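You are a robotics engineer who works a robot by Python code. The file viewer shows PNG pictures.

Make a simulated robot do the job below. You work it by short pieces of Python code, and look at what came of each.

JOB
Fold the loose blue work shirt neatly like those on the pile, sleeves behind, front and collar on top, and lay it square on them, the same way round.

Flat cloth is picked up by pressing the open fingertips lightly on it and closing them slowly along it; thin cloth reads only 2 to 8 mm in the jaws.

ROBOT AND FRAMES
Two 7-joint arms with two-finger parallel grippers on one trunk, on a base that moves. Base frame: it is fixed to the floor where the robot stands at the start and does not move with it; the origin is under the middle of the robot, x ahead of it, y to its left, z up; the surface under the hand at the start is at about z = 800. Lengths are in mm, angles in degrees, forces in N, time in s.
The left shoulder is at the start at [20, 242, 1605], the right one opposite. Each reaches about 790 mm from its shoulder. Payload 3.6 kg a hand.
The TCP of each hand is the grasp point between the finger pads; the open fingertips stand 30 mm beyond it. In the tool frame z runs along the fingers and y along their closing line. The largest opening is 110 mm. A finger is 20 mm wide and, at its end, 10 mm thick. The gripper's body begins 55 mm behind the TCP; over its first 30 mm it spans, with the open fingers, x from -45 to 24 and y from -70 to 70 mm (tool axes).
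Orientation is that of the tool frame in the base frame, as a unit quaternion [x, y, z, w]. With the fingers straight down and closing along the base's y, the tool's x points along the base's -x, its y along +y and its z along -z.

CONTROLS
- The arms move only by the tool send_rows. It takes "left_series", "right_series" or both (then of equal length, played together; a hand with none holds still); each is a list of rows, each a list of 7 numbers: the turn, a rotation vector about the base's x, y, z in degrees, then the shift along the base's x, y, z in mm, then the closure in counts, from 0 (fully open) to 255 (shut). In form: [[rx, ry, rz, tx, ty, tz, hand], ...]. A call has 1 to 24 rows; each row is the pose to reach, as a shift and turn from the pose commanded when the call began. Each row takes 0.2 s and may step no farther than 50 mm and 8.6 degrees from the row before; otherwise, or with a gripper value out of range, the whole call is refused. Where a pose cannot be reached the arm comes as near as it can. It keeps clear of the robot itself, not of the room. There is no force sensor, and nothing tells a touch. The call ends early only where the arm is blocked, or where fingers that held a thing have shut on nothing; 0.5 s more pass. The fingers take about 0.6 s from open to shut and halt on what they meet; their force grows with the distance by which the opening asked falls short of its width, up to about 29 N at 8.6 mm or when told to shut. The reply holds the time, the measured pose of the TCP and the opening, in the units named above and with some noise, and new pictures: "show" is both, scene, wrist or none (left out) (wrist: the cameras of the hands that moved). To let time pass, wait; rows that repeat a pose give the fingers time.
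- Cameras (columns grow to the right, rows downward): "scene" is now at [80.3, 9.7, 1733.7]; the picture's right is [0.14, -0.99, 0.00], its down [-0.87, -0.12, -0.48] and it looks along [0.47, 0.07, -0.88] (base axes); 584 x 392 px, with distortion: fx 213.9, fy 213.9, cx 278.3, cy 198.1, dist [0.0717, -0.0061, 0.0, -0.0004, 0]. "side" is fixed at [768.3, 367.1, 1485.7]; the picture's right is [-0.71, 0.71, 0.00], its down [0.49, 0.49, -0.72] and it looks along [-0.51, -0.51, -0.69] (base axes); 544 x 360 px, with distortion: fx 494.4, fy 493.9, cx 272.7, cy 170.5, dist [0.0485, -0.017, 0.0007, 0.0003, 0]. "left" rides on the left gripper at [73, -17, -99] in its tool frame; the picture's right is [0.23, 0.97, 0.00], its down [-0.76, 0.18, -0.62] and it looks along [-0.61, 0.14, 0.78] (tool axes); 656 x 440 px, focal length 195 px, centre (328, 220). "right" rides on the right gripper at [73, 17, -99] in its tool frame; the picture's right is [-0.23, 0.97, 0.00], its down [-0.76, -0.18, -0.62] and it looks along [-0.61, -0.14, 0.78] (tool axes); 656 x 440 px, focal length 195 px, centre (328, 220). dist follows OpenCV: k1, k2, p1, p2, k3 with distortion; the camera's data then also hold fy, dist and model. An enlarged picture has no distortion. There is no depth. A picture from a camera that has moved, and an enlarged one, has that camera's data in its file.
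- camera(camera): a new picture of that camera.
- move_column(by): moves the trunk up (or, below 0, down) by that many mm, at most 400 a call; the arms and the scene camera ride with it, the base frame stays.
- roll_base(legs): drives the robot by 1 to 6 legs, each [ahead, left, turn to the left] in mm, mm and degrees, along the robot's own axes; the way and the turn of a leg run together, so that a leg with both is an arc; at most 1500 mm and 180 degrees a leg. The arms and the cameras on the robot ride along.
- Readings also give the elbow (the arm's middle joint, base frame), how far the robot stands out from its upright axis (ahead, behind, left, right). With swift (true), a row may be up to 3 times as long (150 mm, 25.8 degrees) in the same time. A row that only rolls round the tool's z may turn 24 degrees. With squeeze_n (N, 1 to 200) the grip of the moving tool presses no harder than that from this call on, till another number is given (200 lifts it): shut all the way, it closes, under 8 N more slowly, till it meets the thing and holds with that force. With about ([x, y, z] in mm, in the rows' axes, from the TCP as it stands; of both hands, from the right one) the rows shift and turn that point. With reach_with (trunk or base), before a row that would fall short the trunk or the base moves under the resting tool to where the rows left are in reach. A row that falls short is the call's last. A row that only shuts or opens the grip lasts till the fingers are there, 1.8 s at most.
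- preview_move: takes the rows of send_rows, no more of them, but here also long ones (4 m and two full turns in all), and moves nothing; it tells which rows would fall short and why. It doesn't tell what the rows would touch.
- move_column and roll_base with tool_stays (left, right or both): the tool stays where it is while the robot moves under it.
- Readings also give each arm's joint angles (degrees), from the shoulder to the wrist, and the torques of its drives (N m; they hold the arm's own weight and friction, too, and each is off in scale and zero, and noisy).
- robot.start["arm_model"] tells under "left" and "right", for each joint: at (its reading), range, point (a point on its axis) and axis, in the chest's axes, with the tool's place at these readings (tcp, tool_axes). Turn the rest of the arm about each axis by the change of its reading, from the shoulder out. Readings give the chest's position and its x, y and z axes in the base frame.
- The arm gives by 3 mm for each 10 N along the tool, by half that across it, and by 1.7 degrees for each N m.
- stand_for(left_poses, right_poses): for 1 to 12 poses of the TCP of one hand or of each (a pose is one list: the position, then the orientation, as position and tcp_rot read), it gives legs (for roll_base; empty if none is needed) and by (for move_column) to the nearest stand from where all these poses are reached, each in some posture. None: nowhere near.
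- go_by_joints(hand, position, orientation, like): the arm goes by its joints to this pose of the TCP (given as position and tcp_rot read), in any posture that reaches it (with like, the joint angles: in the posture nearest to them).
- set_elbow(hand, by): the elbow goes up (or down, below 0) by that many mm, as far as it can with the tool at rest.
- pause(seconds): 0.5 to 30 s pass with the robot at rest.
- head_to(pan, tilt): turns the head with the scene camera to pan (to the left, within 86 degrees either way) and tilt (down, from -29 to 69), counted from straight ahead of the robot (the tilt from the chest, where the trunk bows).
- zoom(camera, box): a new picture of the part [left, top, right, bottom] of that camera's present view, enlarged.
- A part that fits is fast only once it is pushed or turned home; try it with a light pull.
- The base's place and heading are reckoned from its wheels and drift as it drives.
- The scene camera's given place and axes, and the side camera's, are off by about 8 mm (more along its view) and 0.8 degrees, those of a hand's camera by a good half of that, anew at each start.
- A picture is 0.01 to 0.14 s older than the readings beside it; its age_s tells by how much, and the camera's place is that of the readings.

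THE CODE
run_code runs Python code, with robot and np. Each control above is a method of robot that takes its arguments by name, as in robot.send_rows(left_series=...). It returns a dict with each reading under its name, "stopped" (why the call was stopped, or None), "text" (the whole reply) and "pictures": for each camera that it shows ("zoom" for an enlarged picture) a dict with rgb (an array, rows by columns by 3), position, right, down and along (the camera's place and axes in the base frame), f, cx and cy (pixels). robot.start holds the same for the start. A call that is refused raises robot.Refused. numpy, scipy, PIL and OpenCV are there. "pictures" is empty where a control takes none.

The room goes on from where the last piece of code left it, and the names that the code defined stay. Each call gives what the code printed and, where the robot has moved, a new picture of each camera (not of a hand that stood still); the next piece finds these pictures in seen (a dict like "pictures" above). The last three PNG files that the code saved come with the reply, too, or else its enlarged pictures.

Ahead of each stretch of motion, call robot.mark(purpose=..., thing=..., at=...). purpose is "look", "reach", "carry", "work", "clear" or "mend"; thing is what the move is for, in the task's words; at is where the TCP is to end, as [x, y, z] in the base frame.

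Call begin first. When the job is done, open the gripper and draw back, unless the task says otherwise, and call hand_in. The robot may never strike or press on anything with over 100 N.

Request:
begin()

```text
The code runs in /workdir/runs/start0.
time: 0.0
left_position: [374.9, 179.5, 1109.2]
left_tcp_rot: [-0.001, 1.0, -0.003, 0.003]
left_opening: 109.8
left_joint angles: [7.0, -3.0, -7.8, 88.5, 37.5, -117.2, 47.4]
left_joint torques: [7.53, -2.39, -0.32, 9.35, 0.03, -0.04, 0.01]
left_elbow: [87.0, 221.0, 1300.1]
right_position: [368.4, -185.7, 1141.1]
right_tcp_rot: [-0.001, 1.0, -0.002, -0.002]
right_opening: 109.8
right_joint angles: [6.2, -4.4, -6.0, 95.5, 41.9, -128.2, 51.4]
right_joint torques: [8.03, -1.71, 0.14, 6.27, 0.07, -0.06, -0.01]
right_elbow: [83.0, -214.9, 1299.0]
trunk travel left (down, up): [-718.0, 45.0]
robot x, y, heading: [-1.5, -0.9, 0.5]
stands out: [430.0, 270.0, 300.0, 300.0]
chest position: [0.6, 0.0, 1605.0]
chest axes: [[1.0, 0.0, -0.0009], [0.0, 1.0, 0.0], [0.0009, 0.0, 1.0]]
head pan, tilt: [7.9, 61.3]
at 0 s; pictures: scene, right, left, side
```

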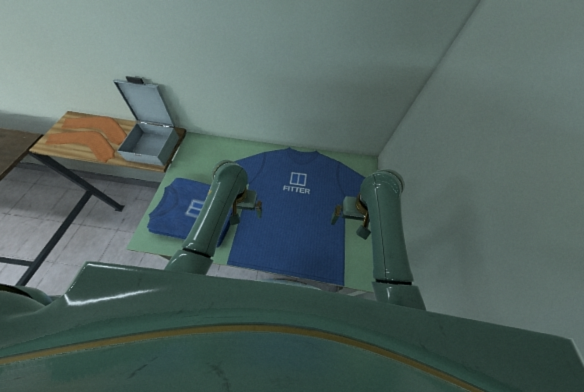

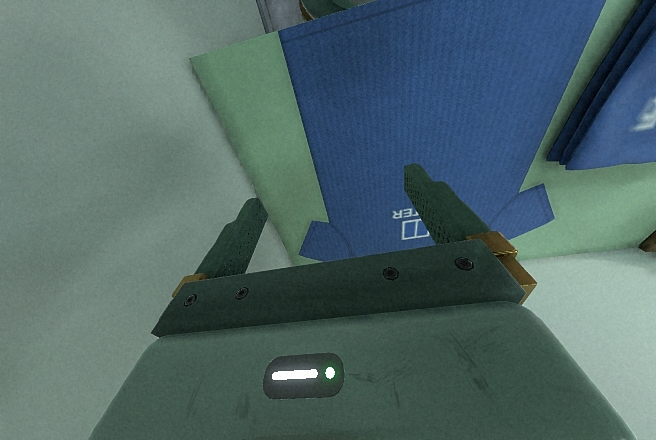

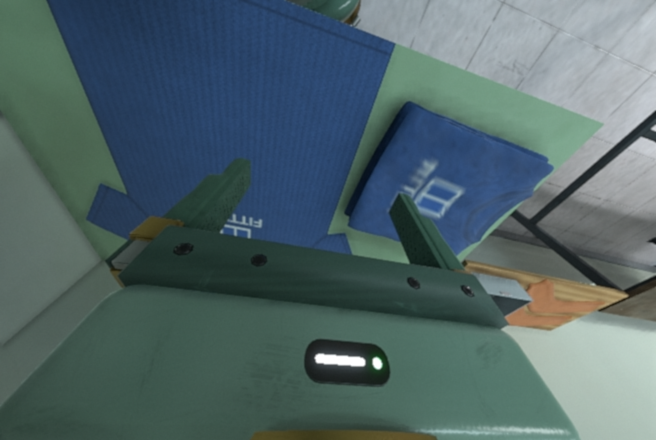

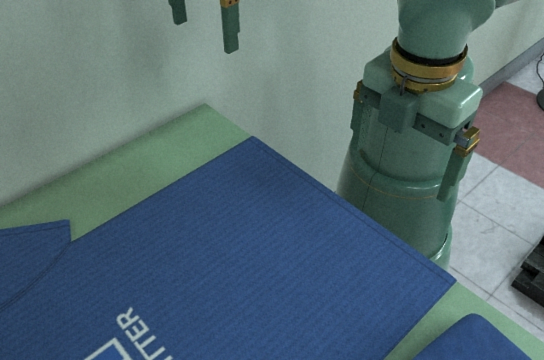

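```python
import cv2, json
from PIL import Image
S=robot.start
print(S.keys())
for k,v in S['pictures'].items():
    print(k,{a:b for a,b in v.items() if a!='rgb'})
print(json.dumps(S['arm_model'],default=str))
z=robot.zoom(camera='scene',box=[110,120,400,310])
print({a:b for a,b in z['pictures']['zoom'].items() if a!='rgb'}, z['pictures']['zoom']['rgb'].shape)
z0=z['pictures']['zoom']
z=robot.zoom(camera='scene',box=[130,160,250,260])
z1=z['pictures']['zoom']
z=robot.zoom(camera='left',box=[320,70,600,290])
z2=z['pictures']['zoom']
```

```text
dict_keys(['stopped', 'text', 'time', 'left_position', 'left_tcp_rot', 'left_opening', 'left_joint angles', 'left_joint torques', 'left_elbow', 'right_position', 'right_tcp_rot', 'right_opening', 'right_joint angles', 'right_joint torques', 'right_elbow', 'trunk travel left (down, up)', 'robot x, y, heading', 'stands out', 'chest position', 'chest axes', 'head pan, tilt', 'pictures', 'arm_model'])
scene {'position': array([  80.3,    9.7, 1733.7]), 'right': array([ 0.1377, -0.9905,  0.    ]), 'down': array([-0.8692, -0.1208, -0.4796]), 'along': array([ 0.475 ,  0.066 , -0.8775]), 'f': 213.9, 'cx': 278.3, 'cy': 198.1, 'fy': 213.9, 'dist': array([ 0.0717, -0.0061,  0.    , -0.0004,  0.    ]), 'model': 'radial', 'age_s': 0.053}
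right {'position': array([ 295.2, -167.9, 1239.4]), 'right': array([ 0.2257,  0.9742, -0.0054]), 'down': array([ 0.7648, -0.1737,  0.6204]), 'along': array([ 0.6034, -0.1443, -0.7843]), 'f': 195.3, 'cx': 328.0, 'cy': 220.0, 'age_s': 0.031}
left {'position': array([ 300.3,  163. , 1207.4]), 'right': array([-0.23  ,  0.9731, -0.0063]), 'down': array([0.7576, 0.1832, 0.6264]), 'along': array([ 0.6108,  0.1393, -0.7794]), 'f': 195.3, 'cx': 328.0, 'cy': 220.0, 'age_s': 0.036}
side {'position': array([ 768.3,  367.1, 1485.7]), 'right': array([-0.7074,  0.7069,  0.    ]), 'down': array([ 0.4894,  0.4898, -0.7215]), 'along': array([-0.51  , -0.5104, -0.6924]), 'f': 494.4, 'cx': 272.7, 'cy': 170.5, 'fy': 493.9, 'dist': array([ 0.0485, -0.017 ,  0.0007,  0.0003,  0.    ]), 'model': 'radial', 'age_s': 0.046}
{"left": {"at": [6.98, -2.99, -7.83, 88.47, 37.53, -117.2, 47.41], "range": [[-66.0, 170.0], [-23.0, 147.0], [-147.0, 147.0], [2.0, 144.0], [-164.0, 164.0], [-164.0, 164.0], [-172.0, 172.0]], "point": [[19.6, 173.7, 0.3], [19.6, 241.7, 0.3], [30.9, 236.8, -92.5], [86.1, 221.5, -305.3], [179.7, 207.4, -324.9], [372.7, 180.5, -305.1], [373.1, 180.3, -360.1]], "axis": [[0.0, -1.0, 0.0], [0.9926, 0.0, 0.1217], [-0.1216, 0.0521, 0.9912], [-0.1415, -0.9893, 0.0346], [-0.9853, 0.1374, -0.1012], [-0.6403, -0.5851, 0.4977], [-0.0081, 0.0047, 1.0]], "slides": [false, false, false, false, false, false, false], "tcp": [374.2, 179.6, -495.1], "tool_axes": [[-1.0, -0.0022, -0.0081], [-0.0022, 1.0, -0.0047], [0.0081, -0.0047, -1.0]]}, "right": {"at": [6.24, -4.35, -5.98, 95.52, 41.89, -128.2, 51.39], "range": [[-66.0, 170.0], [-23.0, 147.0], [-147.0, 147.0], [2.0, 144.0], [-164.0, 164.0], [-164.0, 164.0], [-172.0, 172.0]], "point": [[19.6, -173.7, 0.3], [19.6, -241.7, 0.3], [29.7, -234.6, -92.5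], [82.3, -215.0, -305.6], [177.9, -203.7, -314.6], [368.4, -184.8, -273.3], [368.2, -185.1, -328.3]], "axis": [[0.0, -1.0, 0.0], [-0.994, 0.0, -0.109], [0.1087, 0.0759, -0.9912], [0.1118, -0.9917, -0.0636], [0.9727, 0.0961, 0.211], [0.6761, -0.5417, -0.4995], [-0.0021, -0.004, -1.0]], "slides": [false, false, false, false, false, false, false], "tcp": [368.0, -185.6, -463.3], "tool_axes": [[-1.0, -0.0009, 0.0022], [-0.0009, 1.0, -0.004], [-0.0021, -0.004, -1.0]]}}
{'position': array([  80.3,    9.7, 1733.7]), 'right': array([ 0.1377, -0.9905,  0.    ]), 'down': array([-0.8692, -0.1208, -0.4796]), 'along': array([ 0.475 ,  0.066 , -0.8775]), 'f': 444.7, 'cx': 336.2, 'cy': 161.9, 'age_s': 0.053} (391, 584, 3)
at 0 s; pictures: 002_zoom.png, 003_zoom.png, 004_zoom.png
```

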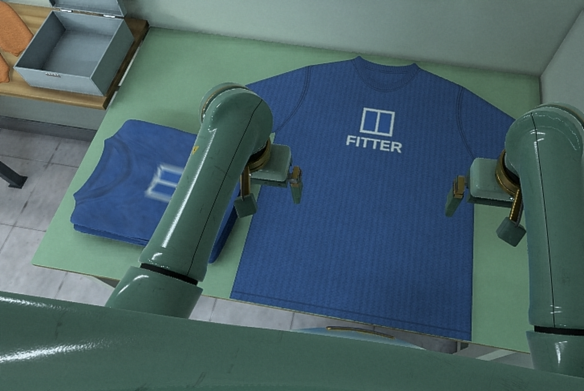

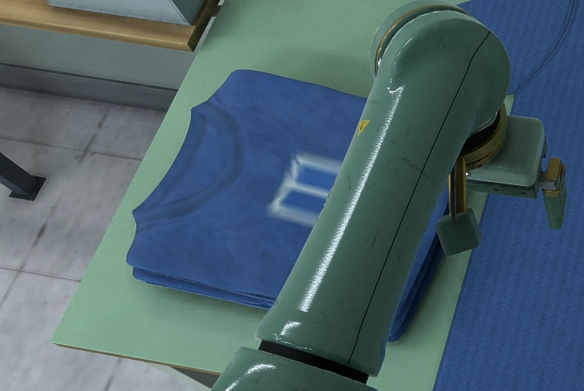

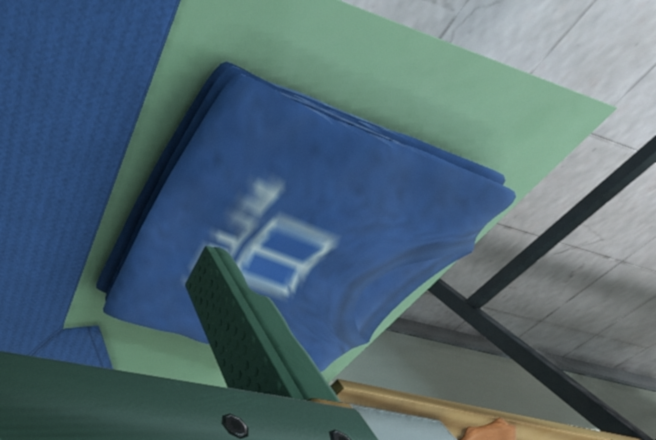

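```python
def proj(c,P):
    P=np.asarray(P,float); d=P-np.array(c['position'])
    x=d@np.array(c['right']); y=d@np.array(c['down']); z=d@np.array(c['along'])
    z=np.where(z<1,1e-3,z)
    x=x/z;y=y/z
    if c.get('dist') is not None:
        k1,k2,p1,p2,k3=c['dist']; r2=x*x+y*y
        r2c=np.minimum(r2,6)
        f=1+k1*r2c+k2*r2c**2+k3*r2c**3
        x,y=x*f+2*p1*x*y+p2*(r2+2*x*x), y*f+p1*(r2+2*y*y)+2*p2*x*y
    return np.stack([c['cx']+c['f']*x,c['cy']+c.get('fy',c['f'])*y],-1)
def ray(c,uv):
    u,v=uv
    if c.get('dist') is not None:
        K=np.array([[c['f'],0,c['cx']],[0,c.get('fy',c['f']),c['cy']],[0,0,1]])
        x,y=cv2.undistortPoints(np.array([[[u,v]]],float),K,np.array(c['dist'],float))[0,0]
    else:
        x=(u-c['cx'])/c['f'];y=(v-c['cy'])/c['f']
    d=x*np.array(c['right'])+y*np.array(c['down'])+np.array(c['along'])
    return np.array(c['position'],float),d/np.linalg.norm(d)
def onz(c,uv,z=800):
    o,d=ray(c,uv); return o+d*(z-o[2])/d[2]
def tri(lst):
    A=np.zeros((3,3));b=np.zeros(3);R=[]
    for c,uv in lst:
        o,d=ray(c,uv);M=np.eye(3)-np.outer(d,d);A+=M;b+=M@o;R.append((o,M))
    p=np.linalg.solve(A,b)
    return p,[round(float(np.linalg.norm(M@(p-o))),1) for o,M in R]
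def ortho(c,z=800,xr=(150,1100),yr=(-650,750),s=1.0,grid=100,gain=1.3,name=None):
    xs=np.arange(xr[1],xr[0],-1/s); ys=np.arange(yr[1],yr[0],-1/s)
    X,Y=np.meshgrid(xs,ys,indexing='ij')
    uv=proj(c,np.stack([X,Y,np.full_like(X,z)],-1)).astype(np.float32)
    im=cv2.remap(np.ascontiguousarray(c['rgb']),uv[...,0],uv[...,1],cv2.INTER_CUBIC)
    im=np.clip(im.astype(float)*gain,0,255).astype(np.uint8)
    if grid:
        ov=im.copy()
        for x in range(int(np.ceil(xr[0]/grid))*grid,xr[1],grid):
            r=int((xr[1]-x)*s); cv2.line(ov,(0,r),(im.shape[1],r),(255,255,0),1); cv2.putText(im,str(x),(2,r-2),0,0.45,(255,255,0),1);cv2.putText(ov,str(x),(2,r-2),0,0.45,(255,255,0),1)
        for y in range(int(np.ceil(yr[0]/grid))*grid,yr[1],grid):
            q=int((yr[1]-y)*s); cv2.line(ov,(q,0),(q,im.shape[0]),(255,255,0),1); cv2.putText(im,str(y),(q+2,12),0,0.45,(255,255,0),1);cv2.putText(ov,str(y),(q+2,12),0,0.45,(255,255,0),1)
        im=cv2.addWeighted(im,0.7,ov,0.3,0)
    if name: Image.fromarray(im).save(name)
    return im
P0=S['pictures']
ortho(z0,name='o1.png',s=0.9);ortho(P0['left'],name='o2.png',s=0.9);ortho(P0['right'],name='o3.png',s=0.9)
```

```text
at 0 s; pictures: o1.png, o2.png, o3.png
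```

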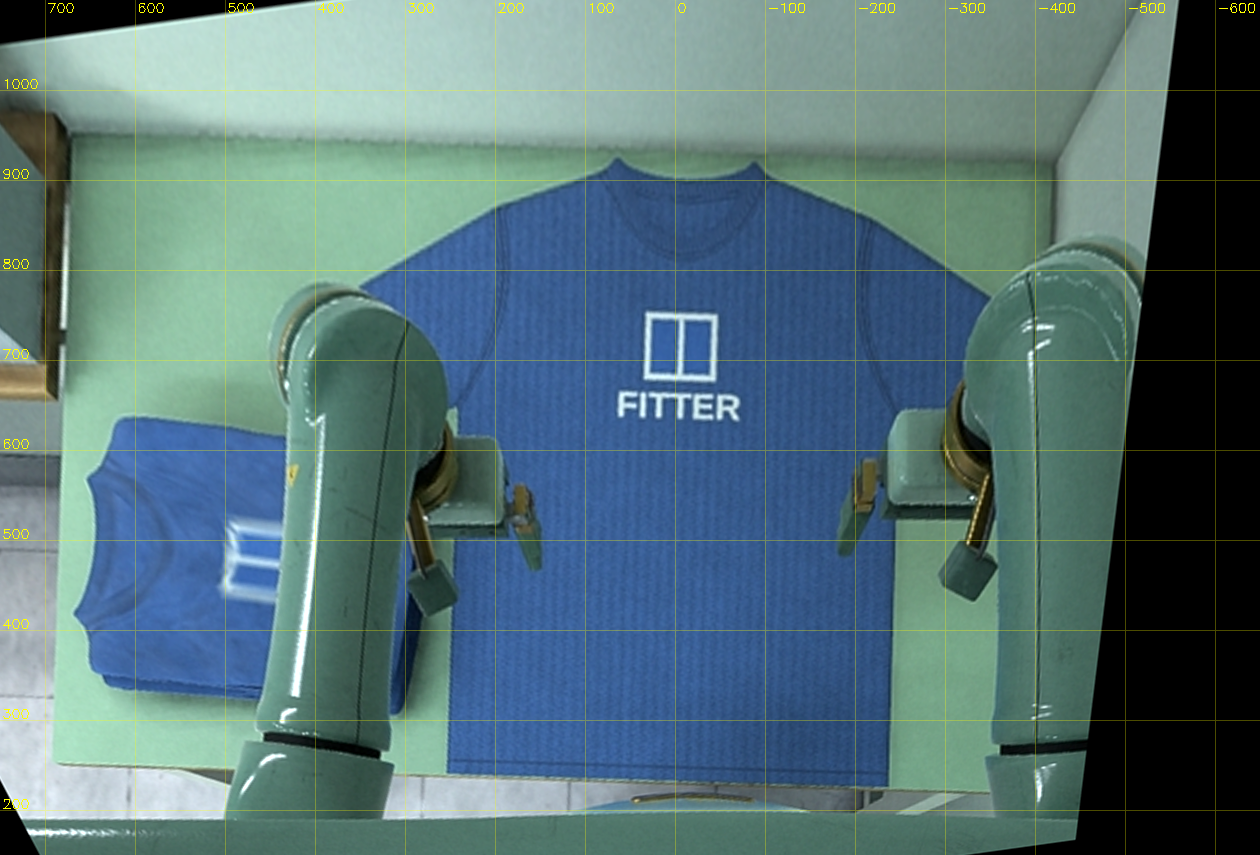

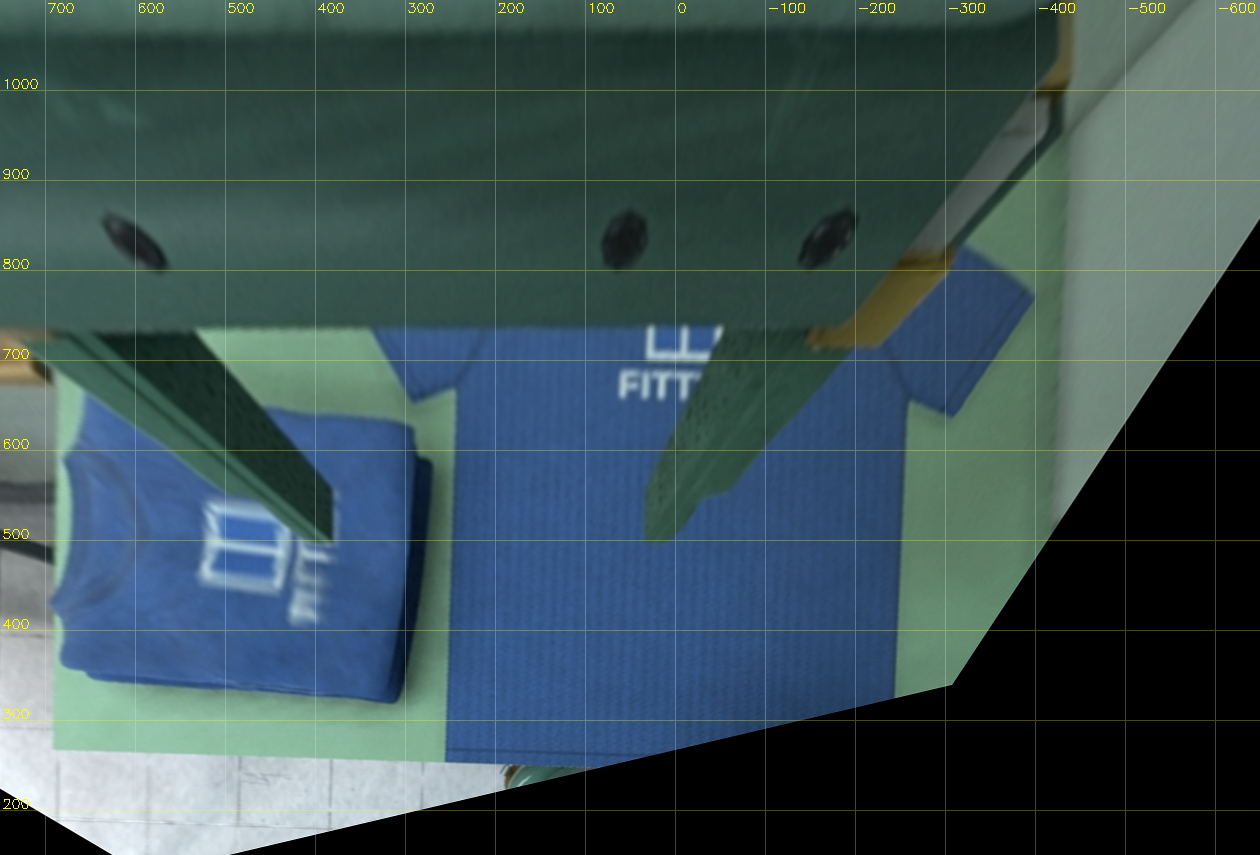

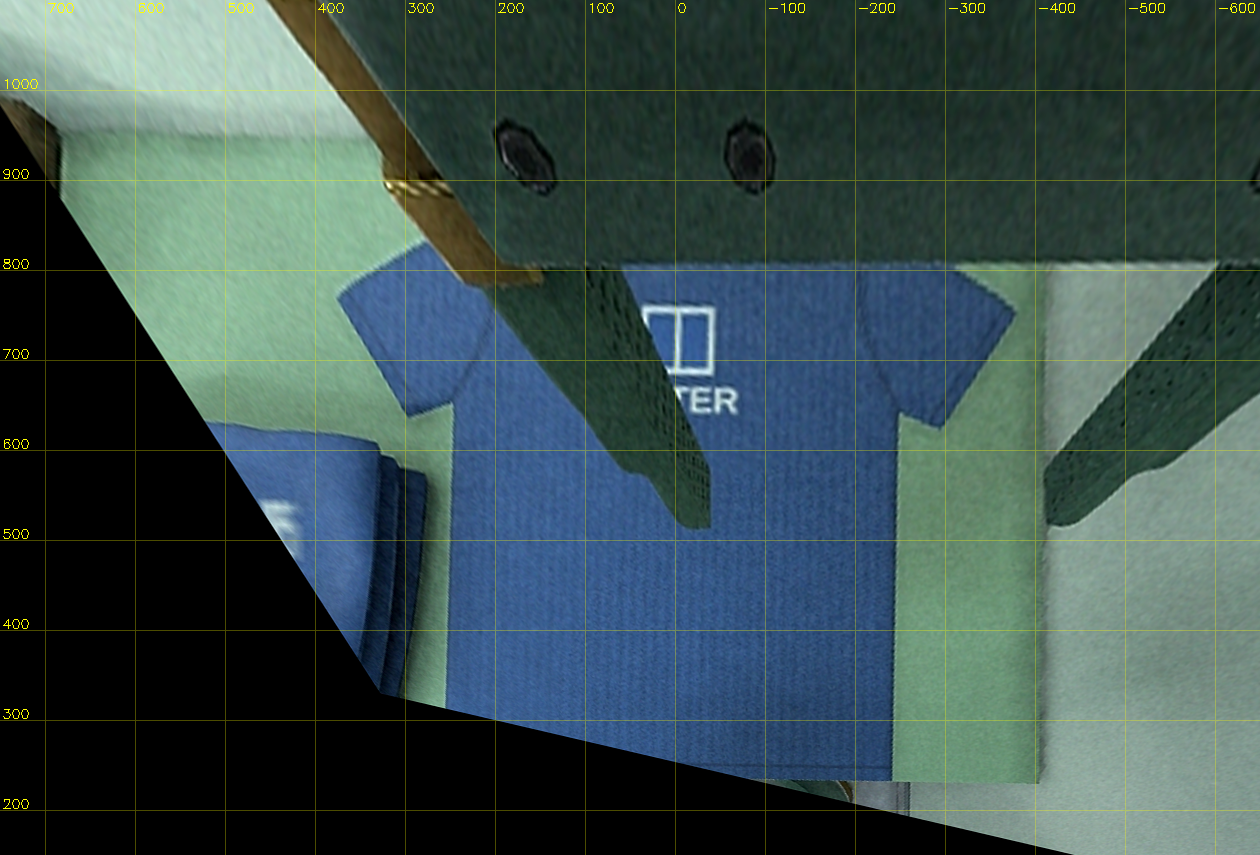

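```python
from scipy.spatial.transform import Rotation as Rot
Q0=Rot.from_quat([0,1,0,0])
def ori(yaw=0,pitch=0,roll=0):
    # fingers down; yaw about z; pitch>0 leans the fingertips to +x ; roll>0 leans fingertips to +y (base axes)
    return Rot.from_euler('x',roll,degrees=True)*Rot.from_euler('y',-pitch,degrees=True)*Rot.from_euler('z',yaw,degrees=True)*Q0
def pose(p,R): return [float(a) for a in p]+[float(a) for a in R.as_quat()]
print(ori(0,30,0).apply([0,0,1]),ori(0,0,30).apply([0,0,1]))
def sf(L=None,R=None):
    kw={}
    if L: kw['left_poses']=L
    if R: kw['right_poses']=R
    try:
        r=robot.stand_for(**kw); print(r['text'] if r else None)
    except Exception as e: print('ERR',e)
for x in (600,700,760,820,870):
    for pt in (0,25,45):
        print(x,pt,end=': '); sf(R=[pose([x,-140,830],ori(0,pt))])
r=robot.preview_move(right_series=[[0,0,0,500,45,-310,0]]);print(r['text'])
r=robot.preview_move(right_series=[[0,0,0,300,45,-310,0]]);print(r['text'])
```

```text
[ 0.5        0.        -0.8660254] [ 0.         0.5       -0.8660254]
600 0: legs: []
by: -600.0
600 25: legs: []
by: -500.0
600 45: legs: []
by: -400.0
700 0: legs: [[75.0, 0.0, 0.0], [0.0, 0.0, 15.0]]
by: -500.0
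700 25: legs: []
by: -600.0
700 45: legs: []
by: -600.0
760 0: legs: [[75.0, 0.0, 0.0], [0.0, 0.0, 30.0]]
by: -500.0
760 25: legs: [[75.0, 0.0, 0.0], [0.0, 0.0, 15.0]]
by: -500.0
760 45: legs: [[75.0, 0.0, 0.0]]
by: -500.0
820 0: legs: [[150.0, 0.0, 0.0], [0.0, 0.0, 60.0]]
by: -400.0
820 25: legs: [[75.0, 0.0, 0.0], [0.0, 0.0, 30.0]]
by: -500.0
820 45: legs: [[75.0, 0.0, 0.0], [0.0, 0.0, 15.0]]
by: -500.0
870 0: legs: [[150.0, 0.0, 0.0], [0.0, 0.0, 60.0]]
by: -400.0
870 25: legs: [[75.0, 0.0, 0.0], [0.0, 0.0, 60.0]]
by: -500.0
870 45: legs: [[75.0, 0.0, 0.0], [0.0, 0.0, 30.0]]
by: -500.0
right hand would fall short: row 1 (row 1: the arm is stretched; short by 433.0 mm and 0.0 degrees; no clear posture reaches the last pose from here; it does with the base 450.0 mm ahead and 0.0 to the left and the trunk moved by -300.0; with reach_with the robot looks for a place from which the rows are in reach)
right hand would fall short: row 1 (row 1: the arm is stretched; short by 277.0 mm and 0.0 degrees; the last pose is in reach with the trunk moved by -550.0 mm; with reach_with the robot looks for a place from which the rows are in reach)
at 0 s; pictures: scene, side
```

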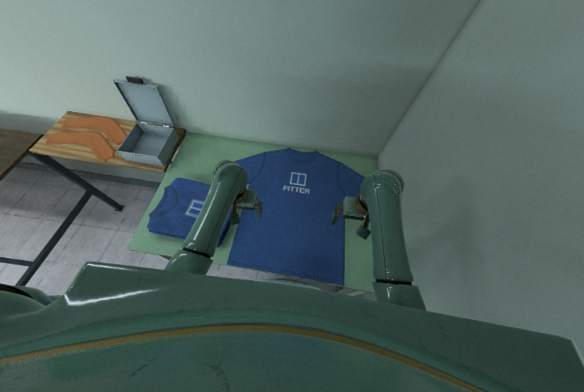

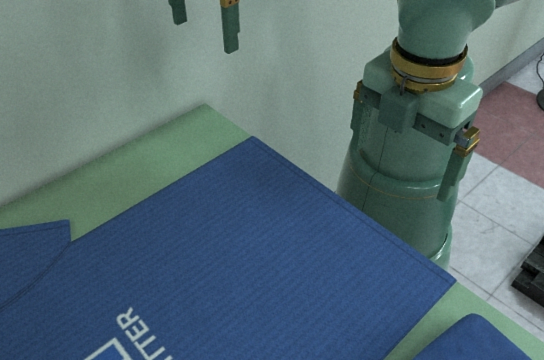

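```python
zs1=robot.zoom(camera='side',box=[320,130,544,360])['pictures']['zoom']
zr1=robot.zoom(camera='right',box=[500,0,656,230])['pictures']['zoom']
zs2=robot.zoom(camera='scene',box=[200,240,400,340])['pictures']['zoom']
```

```text
at 0 s; pictures: 023_zoom.png, 024_zoom.png, 025_zoom.png
```

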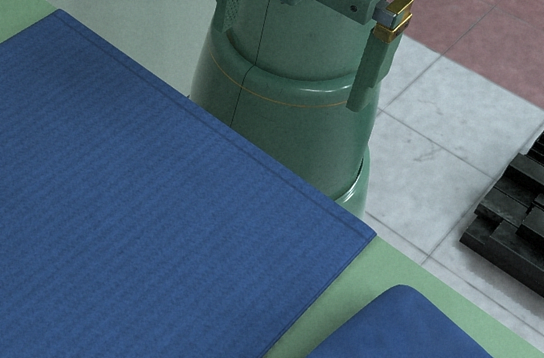

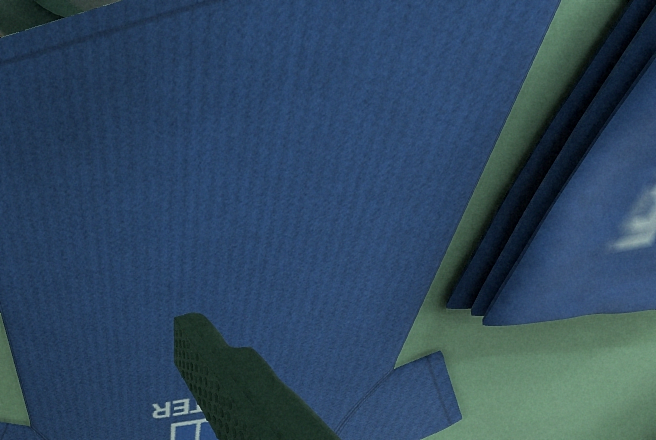

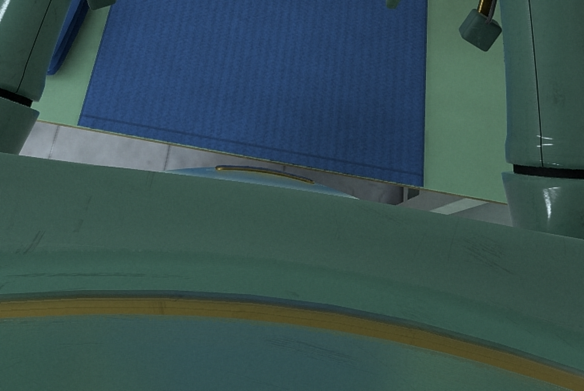

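```python
import time
AM=S['arm_model']
def fk(side,q,allp=False):
    m=AM[side]; R=np.eye(3); t=np.zeros(3); pts=[];axs=[]
    for i in range(7):
        a=np.array(m['axis'][i]);a=a/np.linalg.norm(a);p=np.array(m['point'][i])
        pts.append(R@p+t);axs.append(R@a)
        Ri=cv2.Rodrigues(a*np.radians(q[i]-m['at'][i]))[0]
        t=R@(p-Ri@p)+t; R=R@Ri
    T=np.array(m['tool_axes']).T
    p=R@np.array(m['tcp'])+t
    return (p,R@T,np.array(pts),np.array(axs)) if allp else (p,R@T)
for s in ('left','right'):
    p,R,pts,_=fk(s,AM[s]['at'],True); print(s,np.linalg.norm(pts[3]-pts[1]),np.linalg.norm(pts[5]-pts[3]),np.linalg.norm(p-pts[5]))
    q=list(AM[s]['at'])
    for e in (2,10,20,30,40,144):
        q[3]=e; p,R,pts,_=fk(s,q,True); print(e,np.linalg.norm(pts[5]-pts[1]))
for nm,y0,y1 in (('Lfold',138,-95),('Rfold',-142,95)):
  for far in ('right','left'):
    for xf,pt in ((850,25),(820,25),(850,0)):
        F=[pose([xf,y0,828],ori(0,pt)),pose([xf,y1,1060],ori(0,pt))]
        N=[pose([285,y0,828],ori(0,0)),pose([285,y1,1060],ori(0,0))]
        print(nm,far,xf,pt,end=' ')
        sf(R=F,L=N) if far=='right' else sf(L=F,R=N)
```

```text
left 313.403334379199 289.51787509582203 190.00805246094177
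2 601.0278004989215
10 602.8939229240806
20 601.1028722759124
30 594.7443471095135
40 583.866976925267
144 241.8469302817264
right 313.3990906176979 289.4970466170596 190.00210525149453
2 600.9879052097115
10 602.8670354147845
20 601.0924305281706
30 594.7504404864907
40 583.8895686432521
144 242.00970794490496
Lfold right 850 25 legs: None
by: None
Lfold right 820 25 legs: None
by: None
Lfold right 850 0 legs: None
by: None
Lfold left 850 25 legs: None
by: None
Lfold left 820 25 legs: None
by: None
Lfold left 850 0 legs: None
by: None
Rfold right 850 25 legs: None
by: None
Rfold right 820 25 legs: None
by: None
Rfold right 850 0 legs: None
by: None
Rfold left 850 25 legs: None
by: None
Rfold left 820 25 legs: None
by: None
Rfold left 850 0 legs: None
by: None
at 0 s; pictures: scene, side
```

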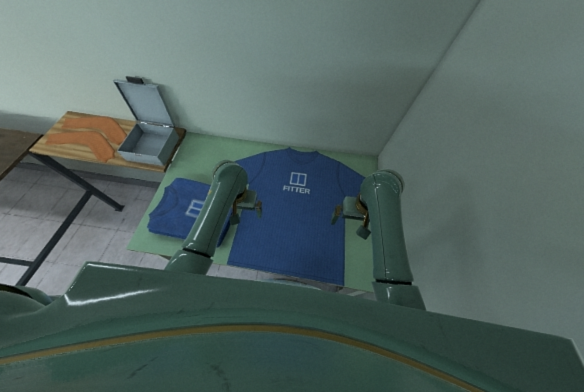

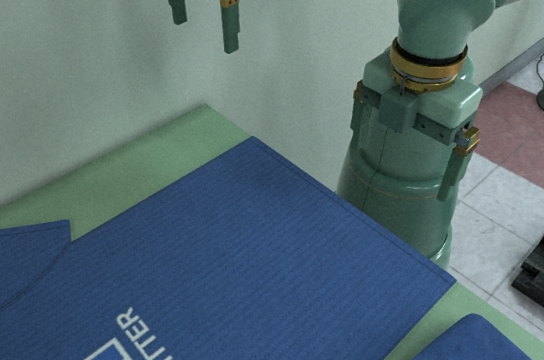

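```python
def sf(L=None,R=None,pr=True):
    kw={}
    if L: kw['left_poses']=L
    if R: kw['right_poses']=R
    r=robot.stand_for(**kw)
    if pr: print(r.get('legs'),r.get('by'))
    return r
t=time.time()
for x in (850,900,930,960,1000):
    for y in (140,-100):
        print('L',x,y,end=' ');sf(L=[pose([x,y,828],ori(0,0))])
        print('R',x,y,end=' ');sf(R=[pose([x,y,828],ori(0,0))])
print(time.time()-t)
for y in (138,-142):
  for far in ('right','left'):
    F=[pose([850,y,828],ori(0,25))];N=[pose([285,y,828],ori(0,0))]
    print(y,far,end=' ');sf(R=F,L=N) if far=='right' else sf(L=F,R=N)
for x,y,z in ((200,0,1230),(150,0,1230),(200,0,1450),(250,0,1450),(200,-170,1230),(200,-170,1450),(250,-170,1450),(300,-170,1450)):
    r=robot.preview_move(left_series=[[0,0,0,x-375,y-180,z-1109,0]]);print((x,y,z),r['text'][:300])
```

```text
L 850 140 [[150.0, 75.0, 0.0], [0.0, 0.0, -60.0]] -400.0
R 850 140 [[150.0, 150.0, 0.0], [0.0, 0.0, 60.0]] -400.0
L 850 -100 [[150.0, 0.0, 0.0], [0.0, 0.0, -90.0]] -400.0
R 850 -100 [[150.0, 0.0, 0.0], [0.0, 0.0, 60.0]] -400.0
L 900 140 [[150.0, 75.0, 0.0], [0.0, 0.0, -60.0]] -400.0
R 900 140 [[150.0, 150.0, 0.0], [0.0, 0.0, 60.0]] -400.0
L 900 -100 [[150.0, 0.0, 0.0], [0.0, 0.0, -90.0]] -400.0
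R 900 -100 [[150.0, 0.0, 0.0], [0.0, 0.0, 60.0]] -400.0
L 930 140 [[150.0, 75.0, 0.0], [0.0, 0.0, -60.0]] -400.0
R 930 140 [[150.0, 150.0, 0.0], [0.0, 0.0, 60.0]] -400.0
L 930 -100 [[150.0, 0.0, 0.0], [0.0, 0.0, -90.0]] -400.0
R 930 -100 [[150.0, 0.0, 0.0], [0.0, 0.0, 60.0]] -400.0
L 960 140 None None
R 960 140 None None
L 960 -100 None None
R 960 -100 None None
L 1000 140 None None
R 1000 140 None None
L 1000 -100 None None
R 1000 -100 None None
2.872176170349121
138 right [[150.0, 300.0, 0.0], [0.0, 0.0, 90.0]] -400.0
138 left [[150.0, 375.0, 0.0], [0.0, 0.0, -60.0]] -400.0
-142 right [[150.0, 0.0, 0.0], [0.0, 0.0, 90.0]] -400.0
-142 left [[150.0, 75.0, 0.0], [0.0, 0.0, -60.0]] -400.0
(200, 0, 1230) left hand would fall short: row 1 (row 1: the arm would meet the robot's body; short by 31.0 mm and 0.0 degrees; the last pose is in reach with the trunk moved by -350.0 mm; with reach_with the robot looks for a place from which the rows are in reach)
(150, 0, 1230) left hand would fall short: row 1 (row 1: the arm would meet the robot's body; short by 77.0 mm and 0.0 degrees; no clear posture reaches the last pose from here; it does with the base -71.0 mm ahead and 71.0 to the left; with reach_with the robot looks for a place from which the rows are in reach)
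(200, 0, 1450) left hand would fall short: row 1 (row 1: the arm would meet the robot's body; short by 155.0 mm and 0.0 degrees; the last pose is in reach with the trunk moved by -100.0 mm; with reach_with the robot looks for a place from which the rows are in reach)
(250, 0, 1450) left hand would fall short: row 1 (row 1: the arm would meet the robot's body; short by 72.0 mm and 0.0 degrees; the last pose is in reach with the trunk moved by -50.0 mm; with reach_with the robot looks for a place from which the rows are in reach)
(200, -170, 1230) left hand would fall short: row 1 (row 1: the arm would meet the other arm; short by 88.0 mm and 0.0 degrees; the last pose is in reach with the trunk moved by -150.0 mm; with reach_with the robot looks for a place from which the rows are in reach)
(200, -170, 1450) left hand would fall short: row 1 (row 1: the arm would meet the robot's body; short by 184.0 mm and 0.0 degrees; another posture of the arm reaches the last pose; with reach_with the robot looks for a place from which the rows are in reach)
(250, -170, 1450) every row is in reach
(300, -170, 1450) left hand would fall short: row 1 (row 1: the arm would meet the other arm; short by 128.0 mm and 0.0 degrees; another posture of the arm reaches the last pose; with reach_with the robot looks for a place from which the rows are in reach)
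at 0 s; pictures: scene, side
```

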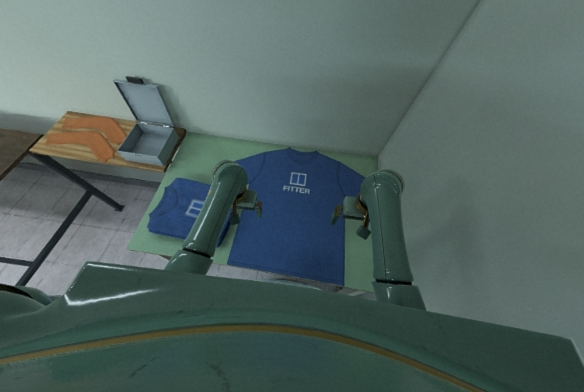

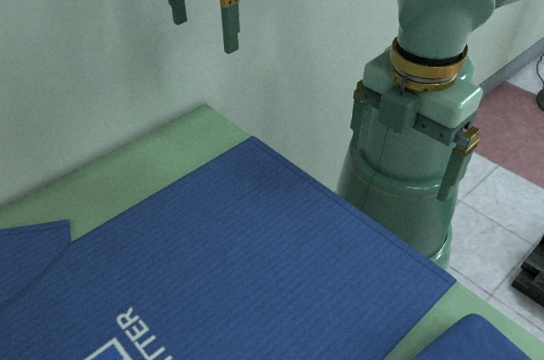

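```python
zs=robot.zoom(camera='side',box=[250,60,544,300])['pictures']['zoom']
im=cv2.resize(np.ascontiguousarray(zs['rgb']),None,fx=2,fy=2,interpolation=cv2.INTER_CUBIC)
im=np.clip(im*1.5,0,255).astype(np.uint8)
raw=im.copy()
for z_,r_,col in ((1000,80,(255,0,0)),(900,80,(255,128,0)),(800,80,(255,255,0)),(700,100,(0,255,0)),(600,100,(0,255,255)),(500,120,(255,0,255))):
    a=np.linspace(0,2*np.pi,60); uv=proj(zs,np.stack([r_*np.cos(a),r_*np.sin(a),np.full(60,z_)],-1))*2
    cv2.polylines(im,[uv.astype(np.int32)],True,col,1)
Image.fromarray(im).save('a.png');Image.fromarray(raw).save('b.png')
ortho(P0['side'],name='o1.png',s=0.9)
```

```text
at 0 s; pictures: a.png, b.png, o1.png
```

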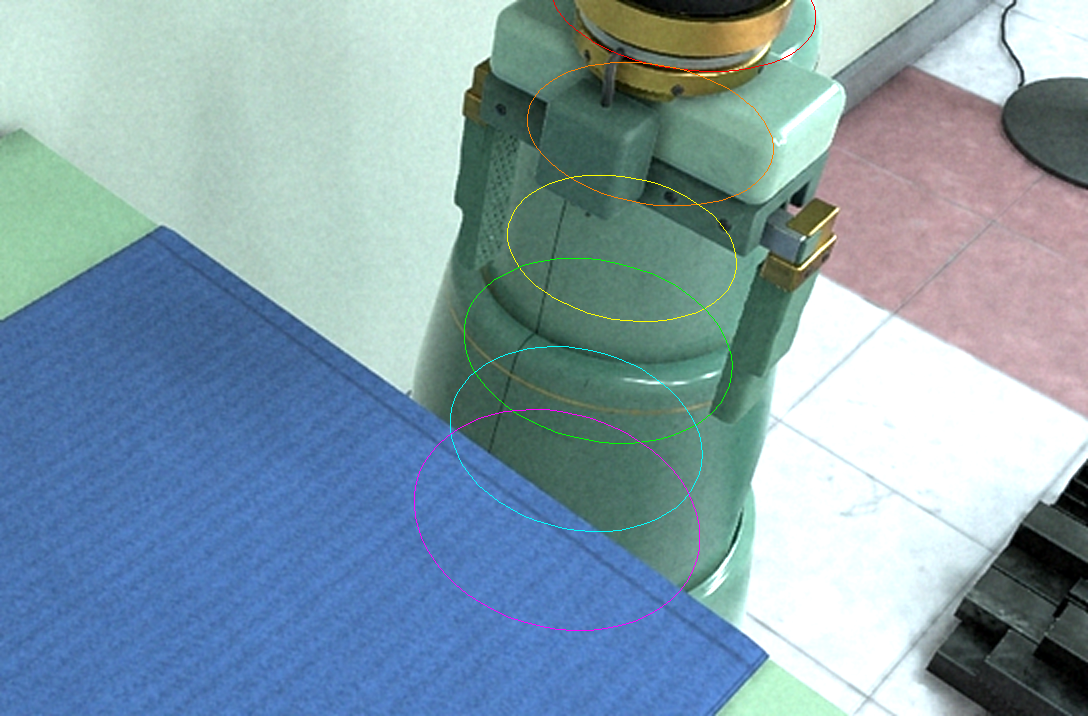

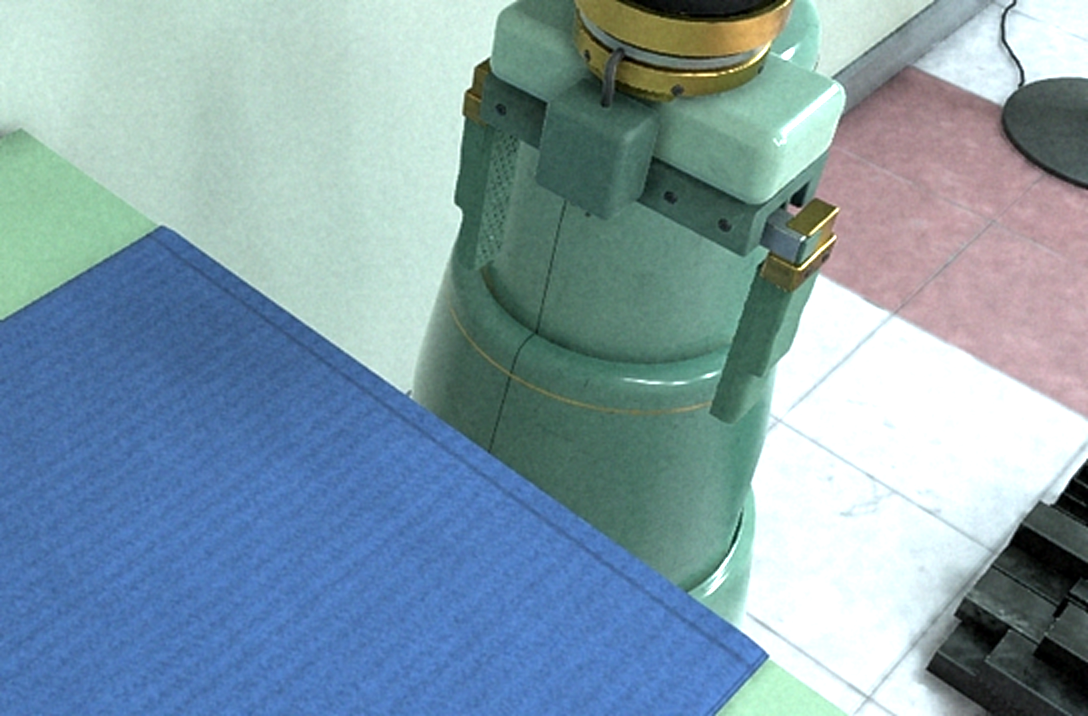

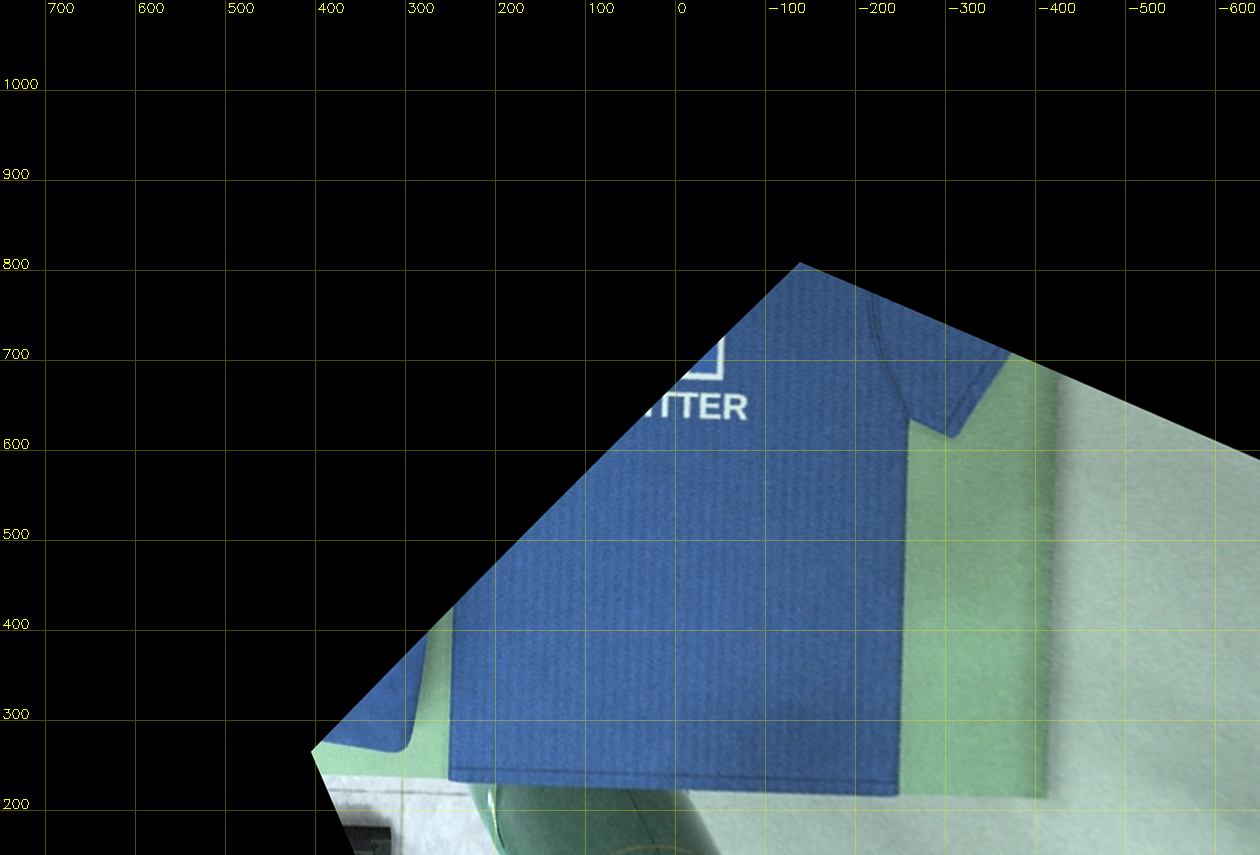

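```python
for uv in ((563,205),(537,333),(530,338),(515,372),(492,452)):
    o,d=ray(zs,(uv[0]/2,uv[1]/2)); print('seam',(o+d*(0-o[1])/d[1]).round())
for uv in ((927,668),(1040,503),(1088,470),(1020,716)):
    print('floor thing',[onz(zs,(uv[0]/2,uv[1]/2),z).round() for z in (0,100)])
print('wall foot',onz(zs,(905/2,68/2),0).round(),onz(zs,(838/2,115/2),0).round())
# silhouettes: distance of ray from the z axis
for uv in ((447,270),(415,385),(775,400),(752,480),(752,510),(748,600),(482,265),(815,60)):
    o,d=ray(zs,(uv[0]/2,uv[1]/2)); t=-(o[:2]@d[:2])/(d[:2]@d[:2]); p=o+t*d; print('sil',uv,p.round(),np.linalg.norm(p[:2]).round())
ortho(P0['scene'],z=0,xr=(-300,2000),yr=(-800,2600),s=0.35,grid=200,name='o1.png')
zp=robot.zoom(camera='scene',box=[0,60,230,320])['pictures']['zoom']
Image.fromarray(np.clip(cv2.resize(np.ascontiguousarray(zp['rgb']),None,fx=2,fy=2,interpolation=cv2.INTER_CUBIC)*1.4,0,255).astype(np.uint8)).save('a.png')
```

```text
seam [ 94.   0. 890.]
seam [ 94.   0. 777.]
seam [102.   0. 777.]
seam [114.  -0. 752.]
seam [124.   0. 677.]
floor thing [array([-506.,  260.,    0.]), array([-420.,  267.,  100.])]
floor thing [array([-846.,  247.,    0.]), array([-737.,  255.,  100.])]
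floor thing [array([-946.,  268.,    0.]), array([-831.,  275.,  100.])]
floor thing [array([-520.,  364.,    0.]), array([-434.,  365.,  100.])]
wall foot [-1661.  -346.     0.] [-1446.  -360.     0.]
sil (447, 270) [ 66. -99. 755.] 119.0
sil (415, 385) [  74. -109.  631.] 132.0
sil (775, 400) [-38. 127. 706.] 133.0
sil (752, 480) [-38. 132. 620.] 138.0
sil (752, 510) [-39. 140. 590.] 145.0
sil (748, 600) [-41. 162. 493.] 168.0
sil (482, 265) [ 50. -80. 762.] 94.0
sil (815, 60) [-29.  81. 979.] 86.0
at 0 s; pictures: o1.png, a.png
```

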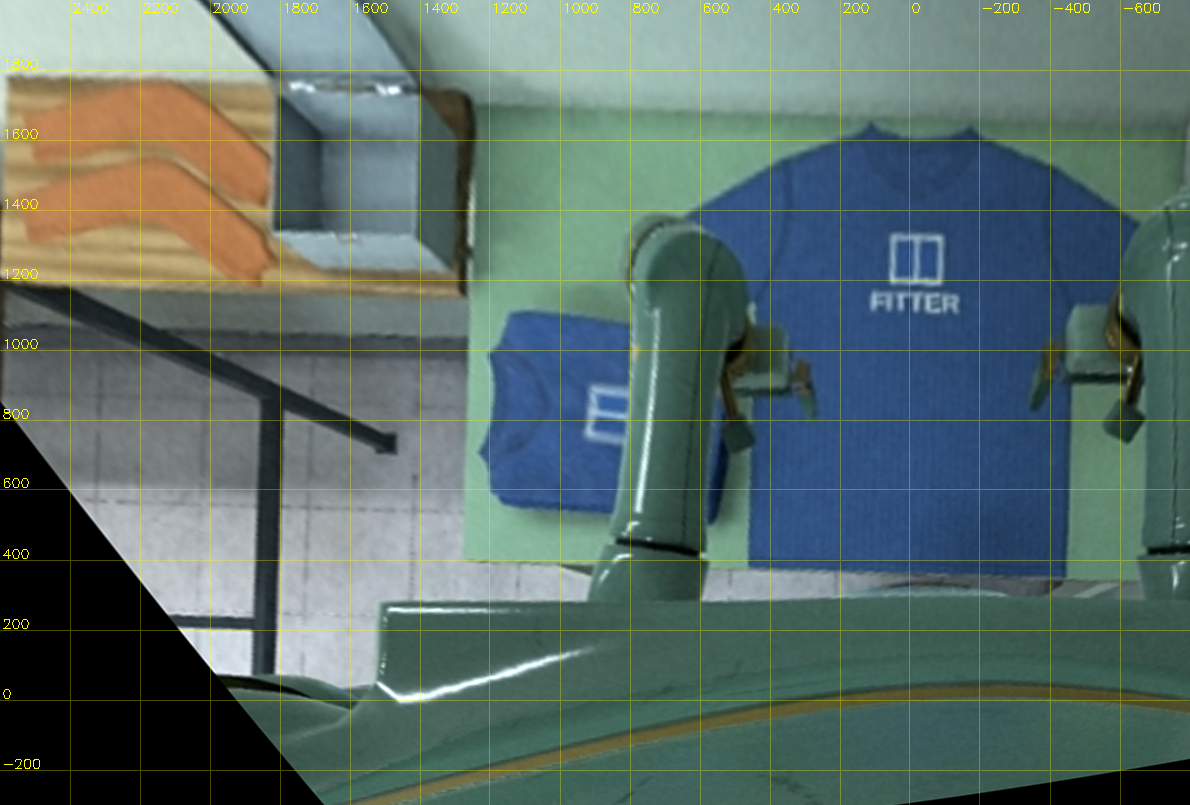

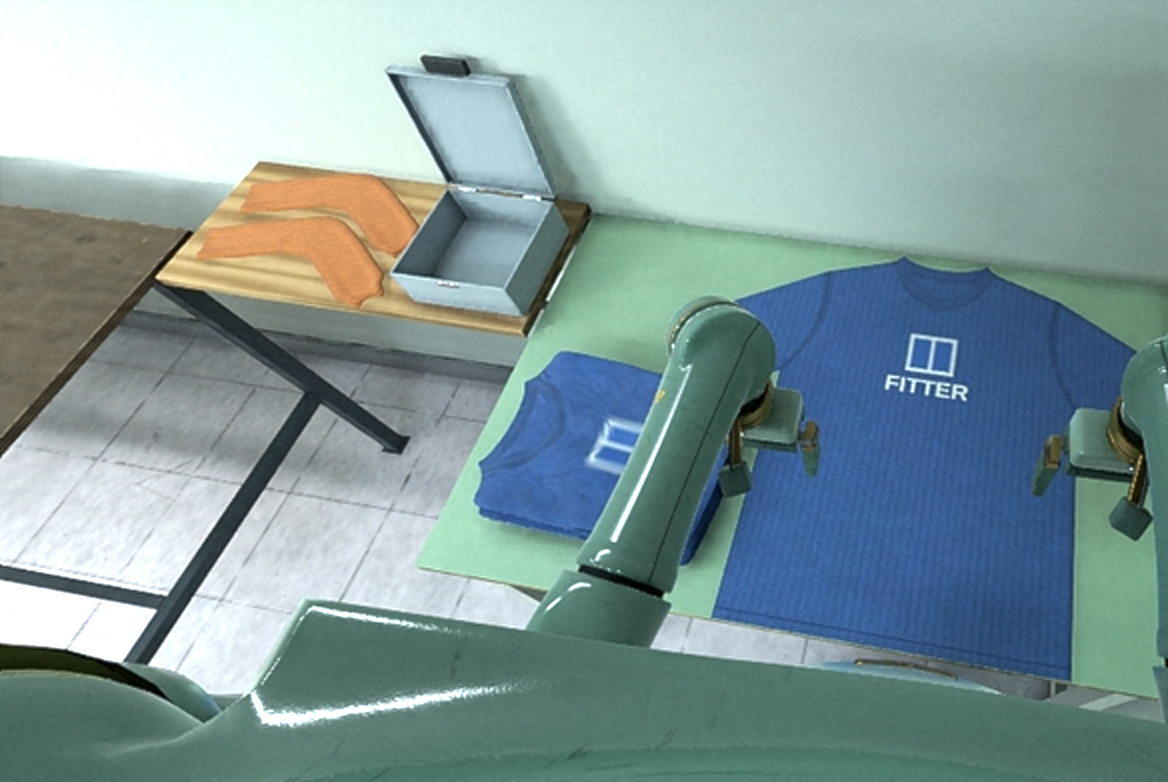

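```python
def Rz(a): return Rot.from_euler('z',a,degrees=True)
CUR={s:(np.array(S[s+'_position'],float),Rot.from_quat(S[s+'_tcp_rot'])) for s in ('left','right')}
def row(side,p,R,g,ref=None):
    p0,R0=(ref or CUR)[side]
    return [float(a) for a in np.degrees((R*R0.inv()).as_rotvec())]+[float(a) for a in np.asarray(p,float)-p0]+[int(round(g))]
def rel(st,p,R,now=(0,0,0.0,1605)):
    xb,yb,th,zs_=st
    q=Rz(-th).apply(np.asarray(p,float)-[xb,yb,zs_]); Rq=Rz(-th)*R
    return Rz(now[2]).apply(q)+[now[0],now[1],now[3]], Rz(now[2])*Rq
def tipp(tip,R): return np.asarray(tip,float)-30*R.apply([0,0,1]),R
def foldpath(x,yf,sg,pitch,rolltop,rollend,H=230):
    # sg=+1 left fold (lift towards -y)
    P=[]
    P.append(tipp([x,yf,900],ori(0,pitch)))
    P.append(tipp([x,yf,800],ori(0,pitch)))
    for f in (0.33,0.66,1):
        P.append(tipp([x,yf-sg*(20+H)*f,800+H*f],ori(0,pitch,-sg*rolltop*f)))
    for f in (0.5,0):
        P.append(tipp([x,yf-sg*(20+H*f),810+(H-10)*f],ori(0,pitch,-sg*(rollend+(rolltop-rollend)*f))))
    return P
def reach(st,side,P):
    out=[]
    for p,R in P:
        q,Rq=rel(st,p,R); w=q-190*Rq.apply([0,0,1]); sh=np.array([20,242 if side=='left' else -242,1605])
        out.append(np.linalg.norm(w-sh))
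    return np.round(out)
def prev(st,L,R_,now=(0,0,0,1605)):
    kw={}
    if L: kw['left_series']=[row('left',*rel(st,p,R,now),0) for p,R in L]
    if R_: kw['right_series']=[row('right',*rel(st,p,R,now),0) for p,R in R_]
    return robot.preview_move(**kw)['text']
for nm,yf,sg,rt,re in (('L',138,1,40,25),('R',-142,-1,30,15)):
  for th in (-50,-65,-80):
    for yb in ((300,360,420) if sg>0 else (160,220,280)):
        st=(105,yb,th,1180)
        F=foldpath(850,yf,sg,25,rt,re);N=foldpath(280,yf,sg,0,rt,re)
        a,b=reach(st,'left',F),reach(st,'right',N)
        t=prev(st,F,N) if max(a.max(),b.max())<600 else '-'
        print(nm,st,a.max(),b.min(),b.max(),t[:230].replace('\n',' | '))
```

```text
L (105, 300, -50, 1180) 621.0 353.0 396.0 -
L (105, 360, -50, 1180) 664.0 356.0 388.0 -
L (105, 420, -50, 1180) 708.0 370.0 412.0 -
L (105, 300, -65, 1180) 562.0 393.0 423.0 right hand would fall short: row 1, 2, 7 (row 1: the arm would meet the robot's body; short by 76.0 mm and 12.0 degrees; the last pose is in reach with the trunk moved by -300.0 mm; with reach_with the robot looks for a place from
L (105, 360, -65, 1180) 603.0 404.0 440.0 -
L (105, 420, -65, 1180) 647.0 423.0 471.0 -
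L (105, 300, -80, 1180) 512.0 426.0 460.0 right hand would fall short: row 1, 2, 3, 7 (row 1: the arm would meet the robot's body; short by 124.0 mm and 23.0 degrees; the last pose is in reach with the trunk moved by -300.0 mm; with reach_with the robot looks for a place 
L (105, 360, -80, 1180) 550.0 444.0 491.0 every row is in reach
L (105, 420, -80, 1180) 592.0 468.0 526.0 every row is in reach
R (105, 160, -50, 1180) 680.0 350.0 417.0 -
R (105, 220, -50, 1180) 723.0 354.0 445.0 -
R (105, 280, -50, 1180) 768.0 367.0 478.0 -
R (105, 160, -65, 1180) 621.0 390.0 471.0 -
R (105, 220, -65, 1180) 663.0 401.0 501.0 -
R (105, 280, -65, 1180) 708.0 420.0 537.0 -
R (105, 160, -80, 1180) 571.0 424.0 519.0 right hand would fall short: row 5, 6 (row 5: the arm would meet the robot's body; short by 100.0 mm and 9.0 degrees; the last pose is in reach with the trunk moved by -50.0 mm; with reach_with the robot looks for a place from whi
R (105, 220, -80, 1180) 611.0 442.0 554.0 -
R (105, 280, -80, 1180) 653.0 467.0 592.0 -
at 0 s; pictures: scene, side
```

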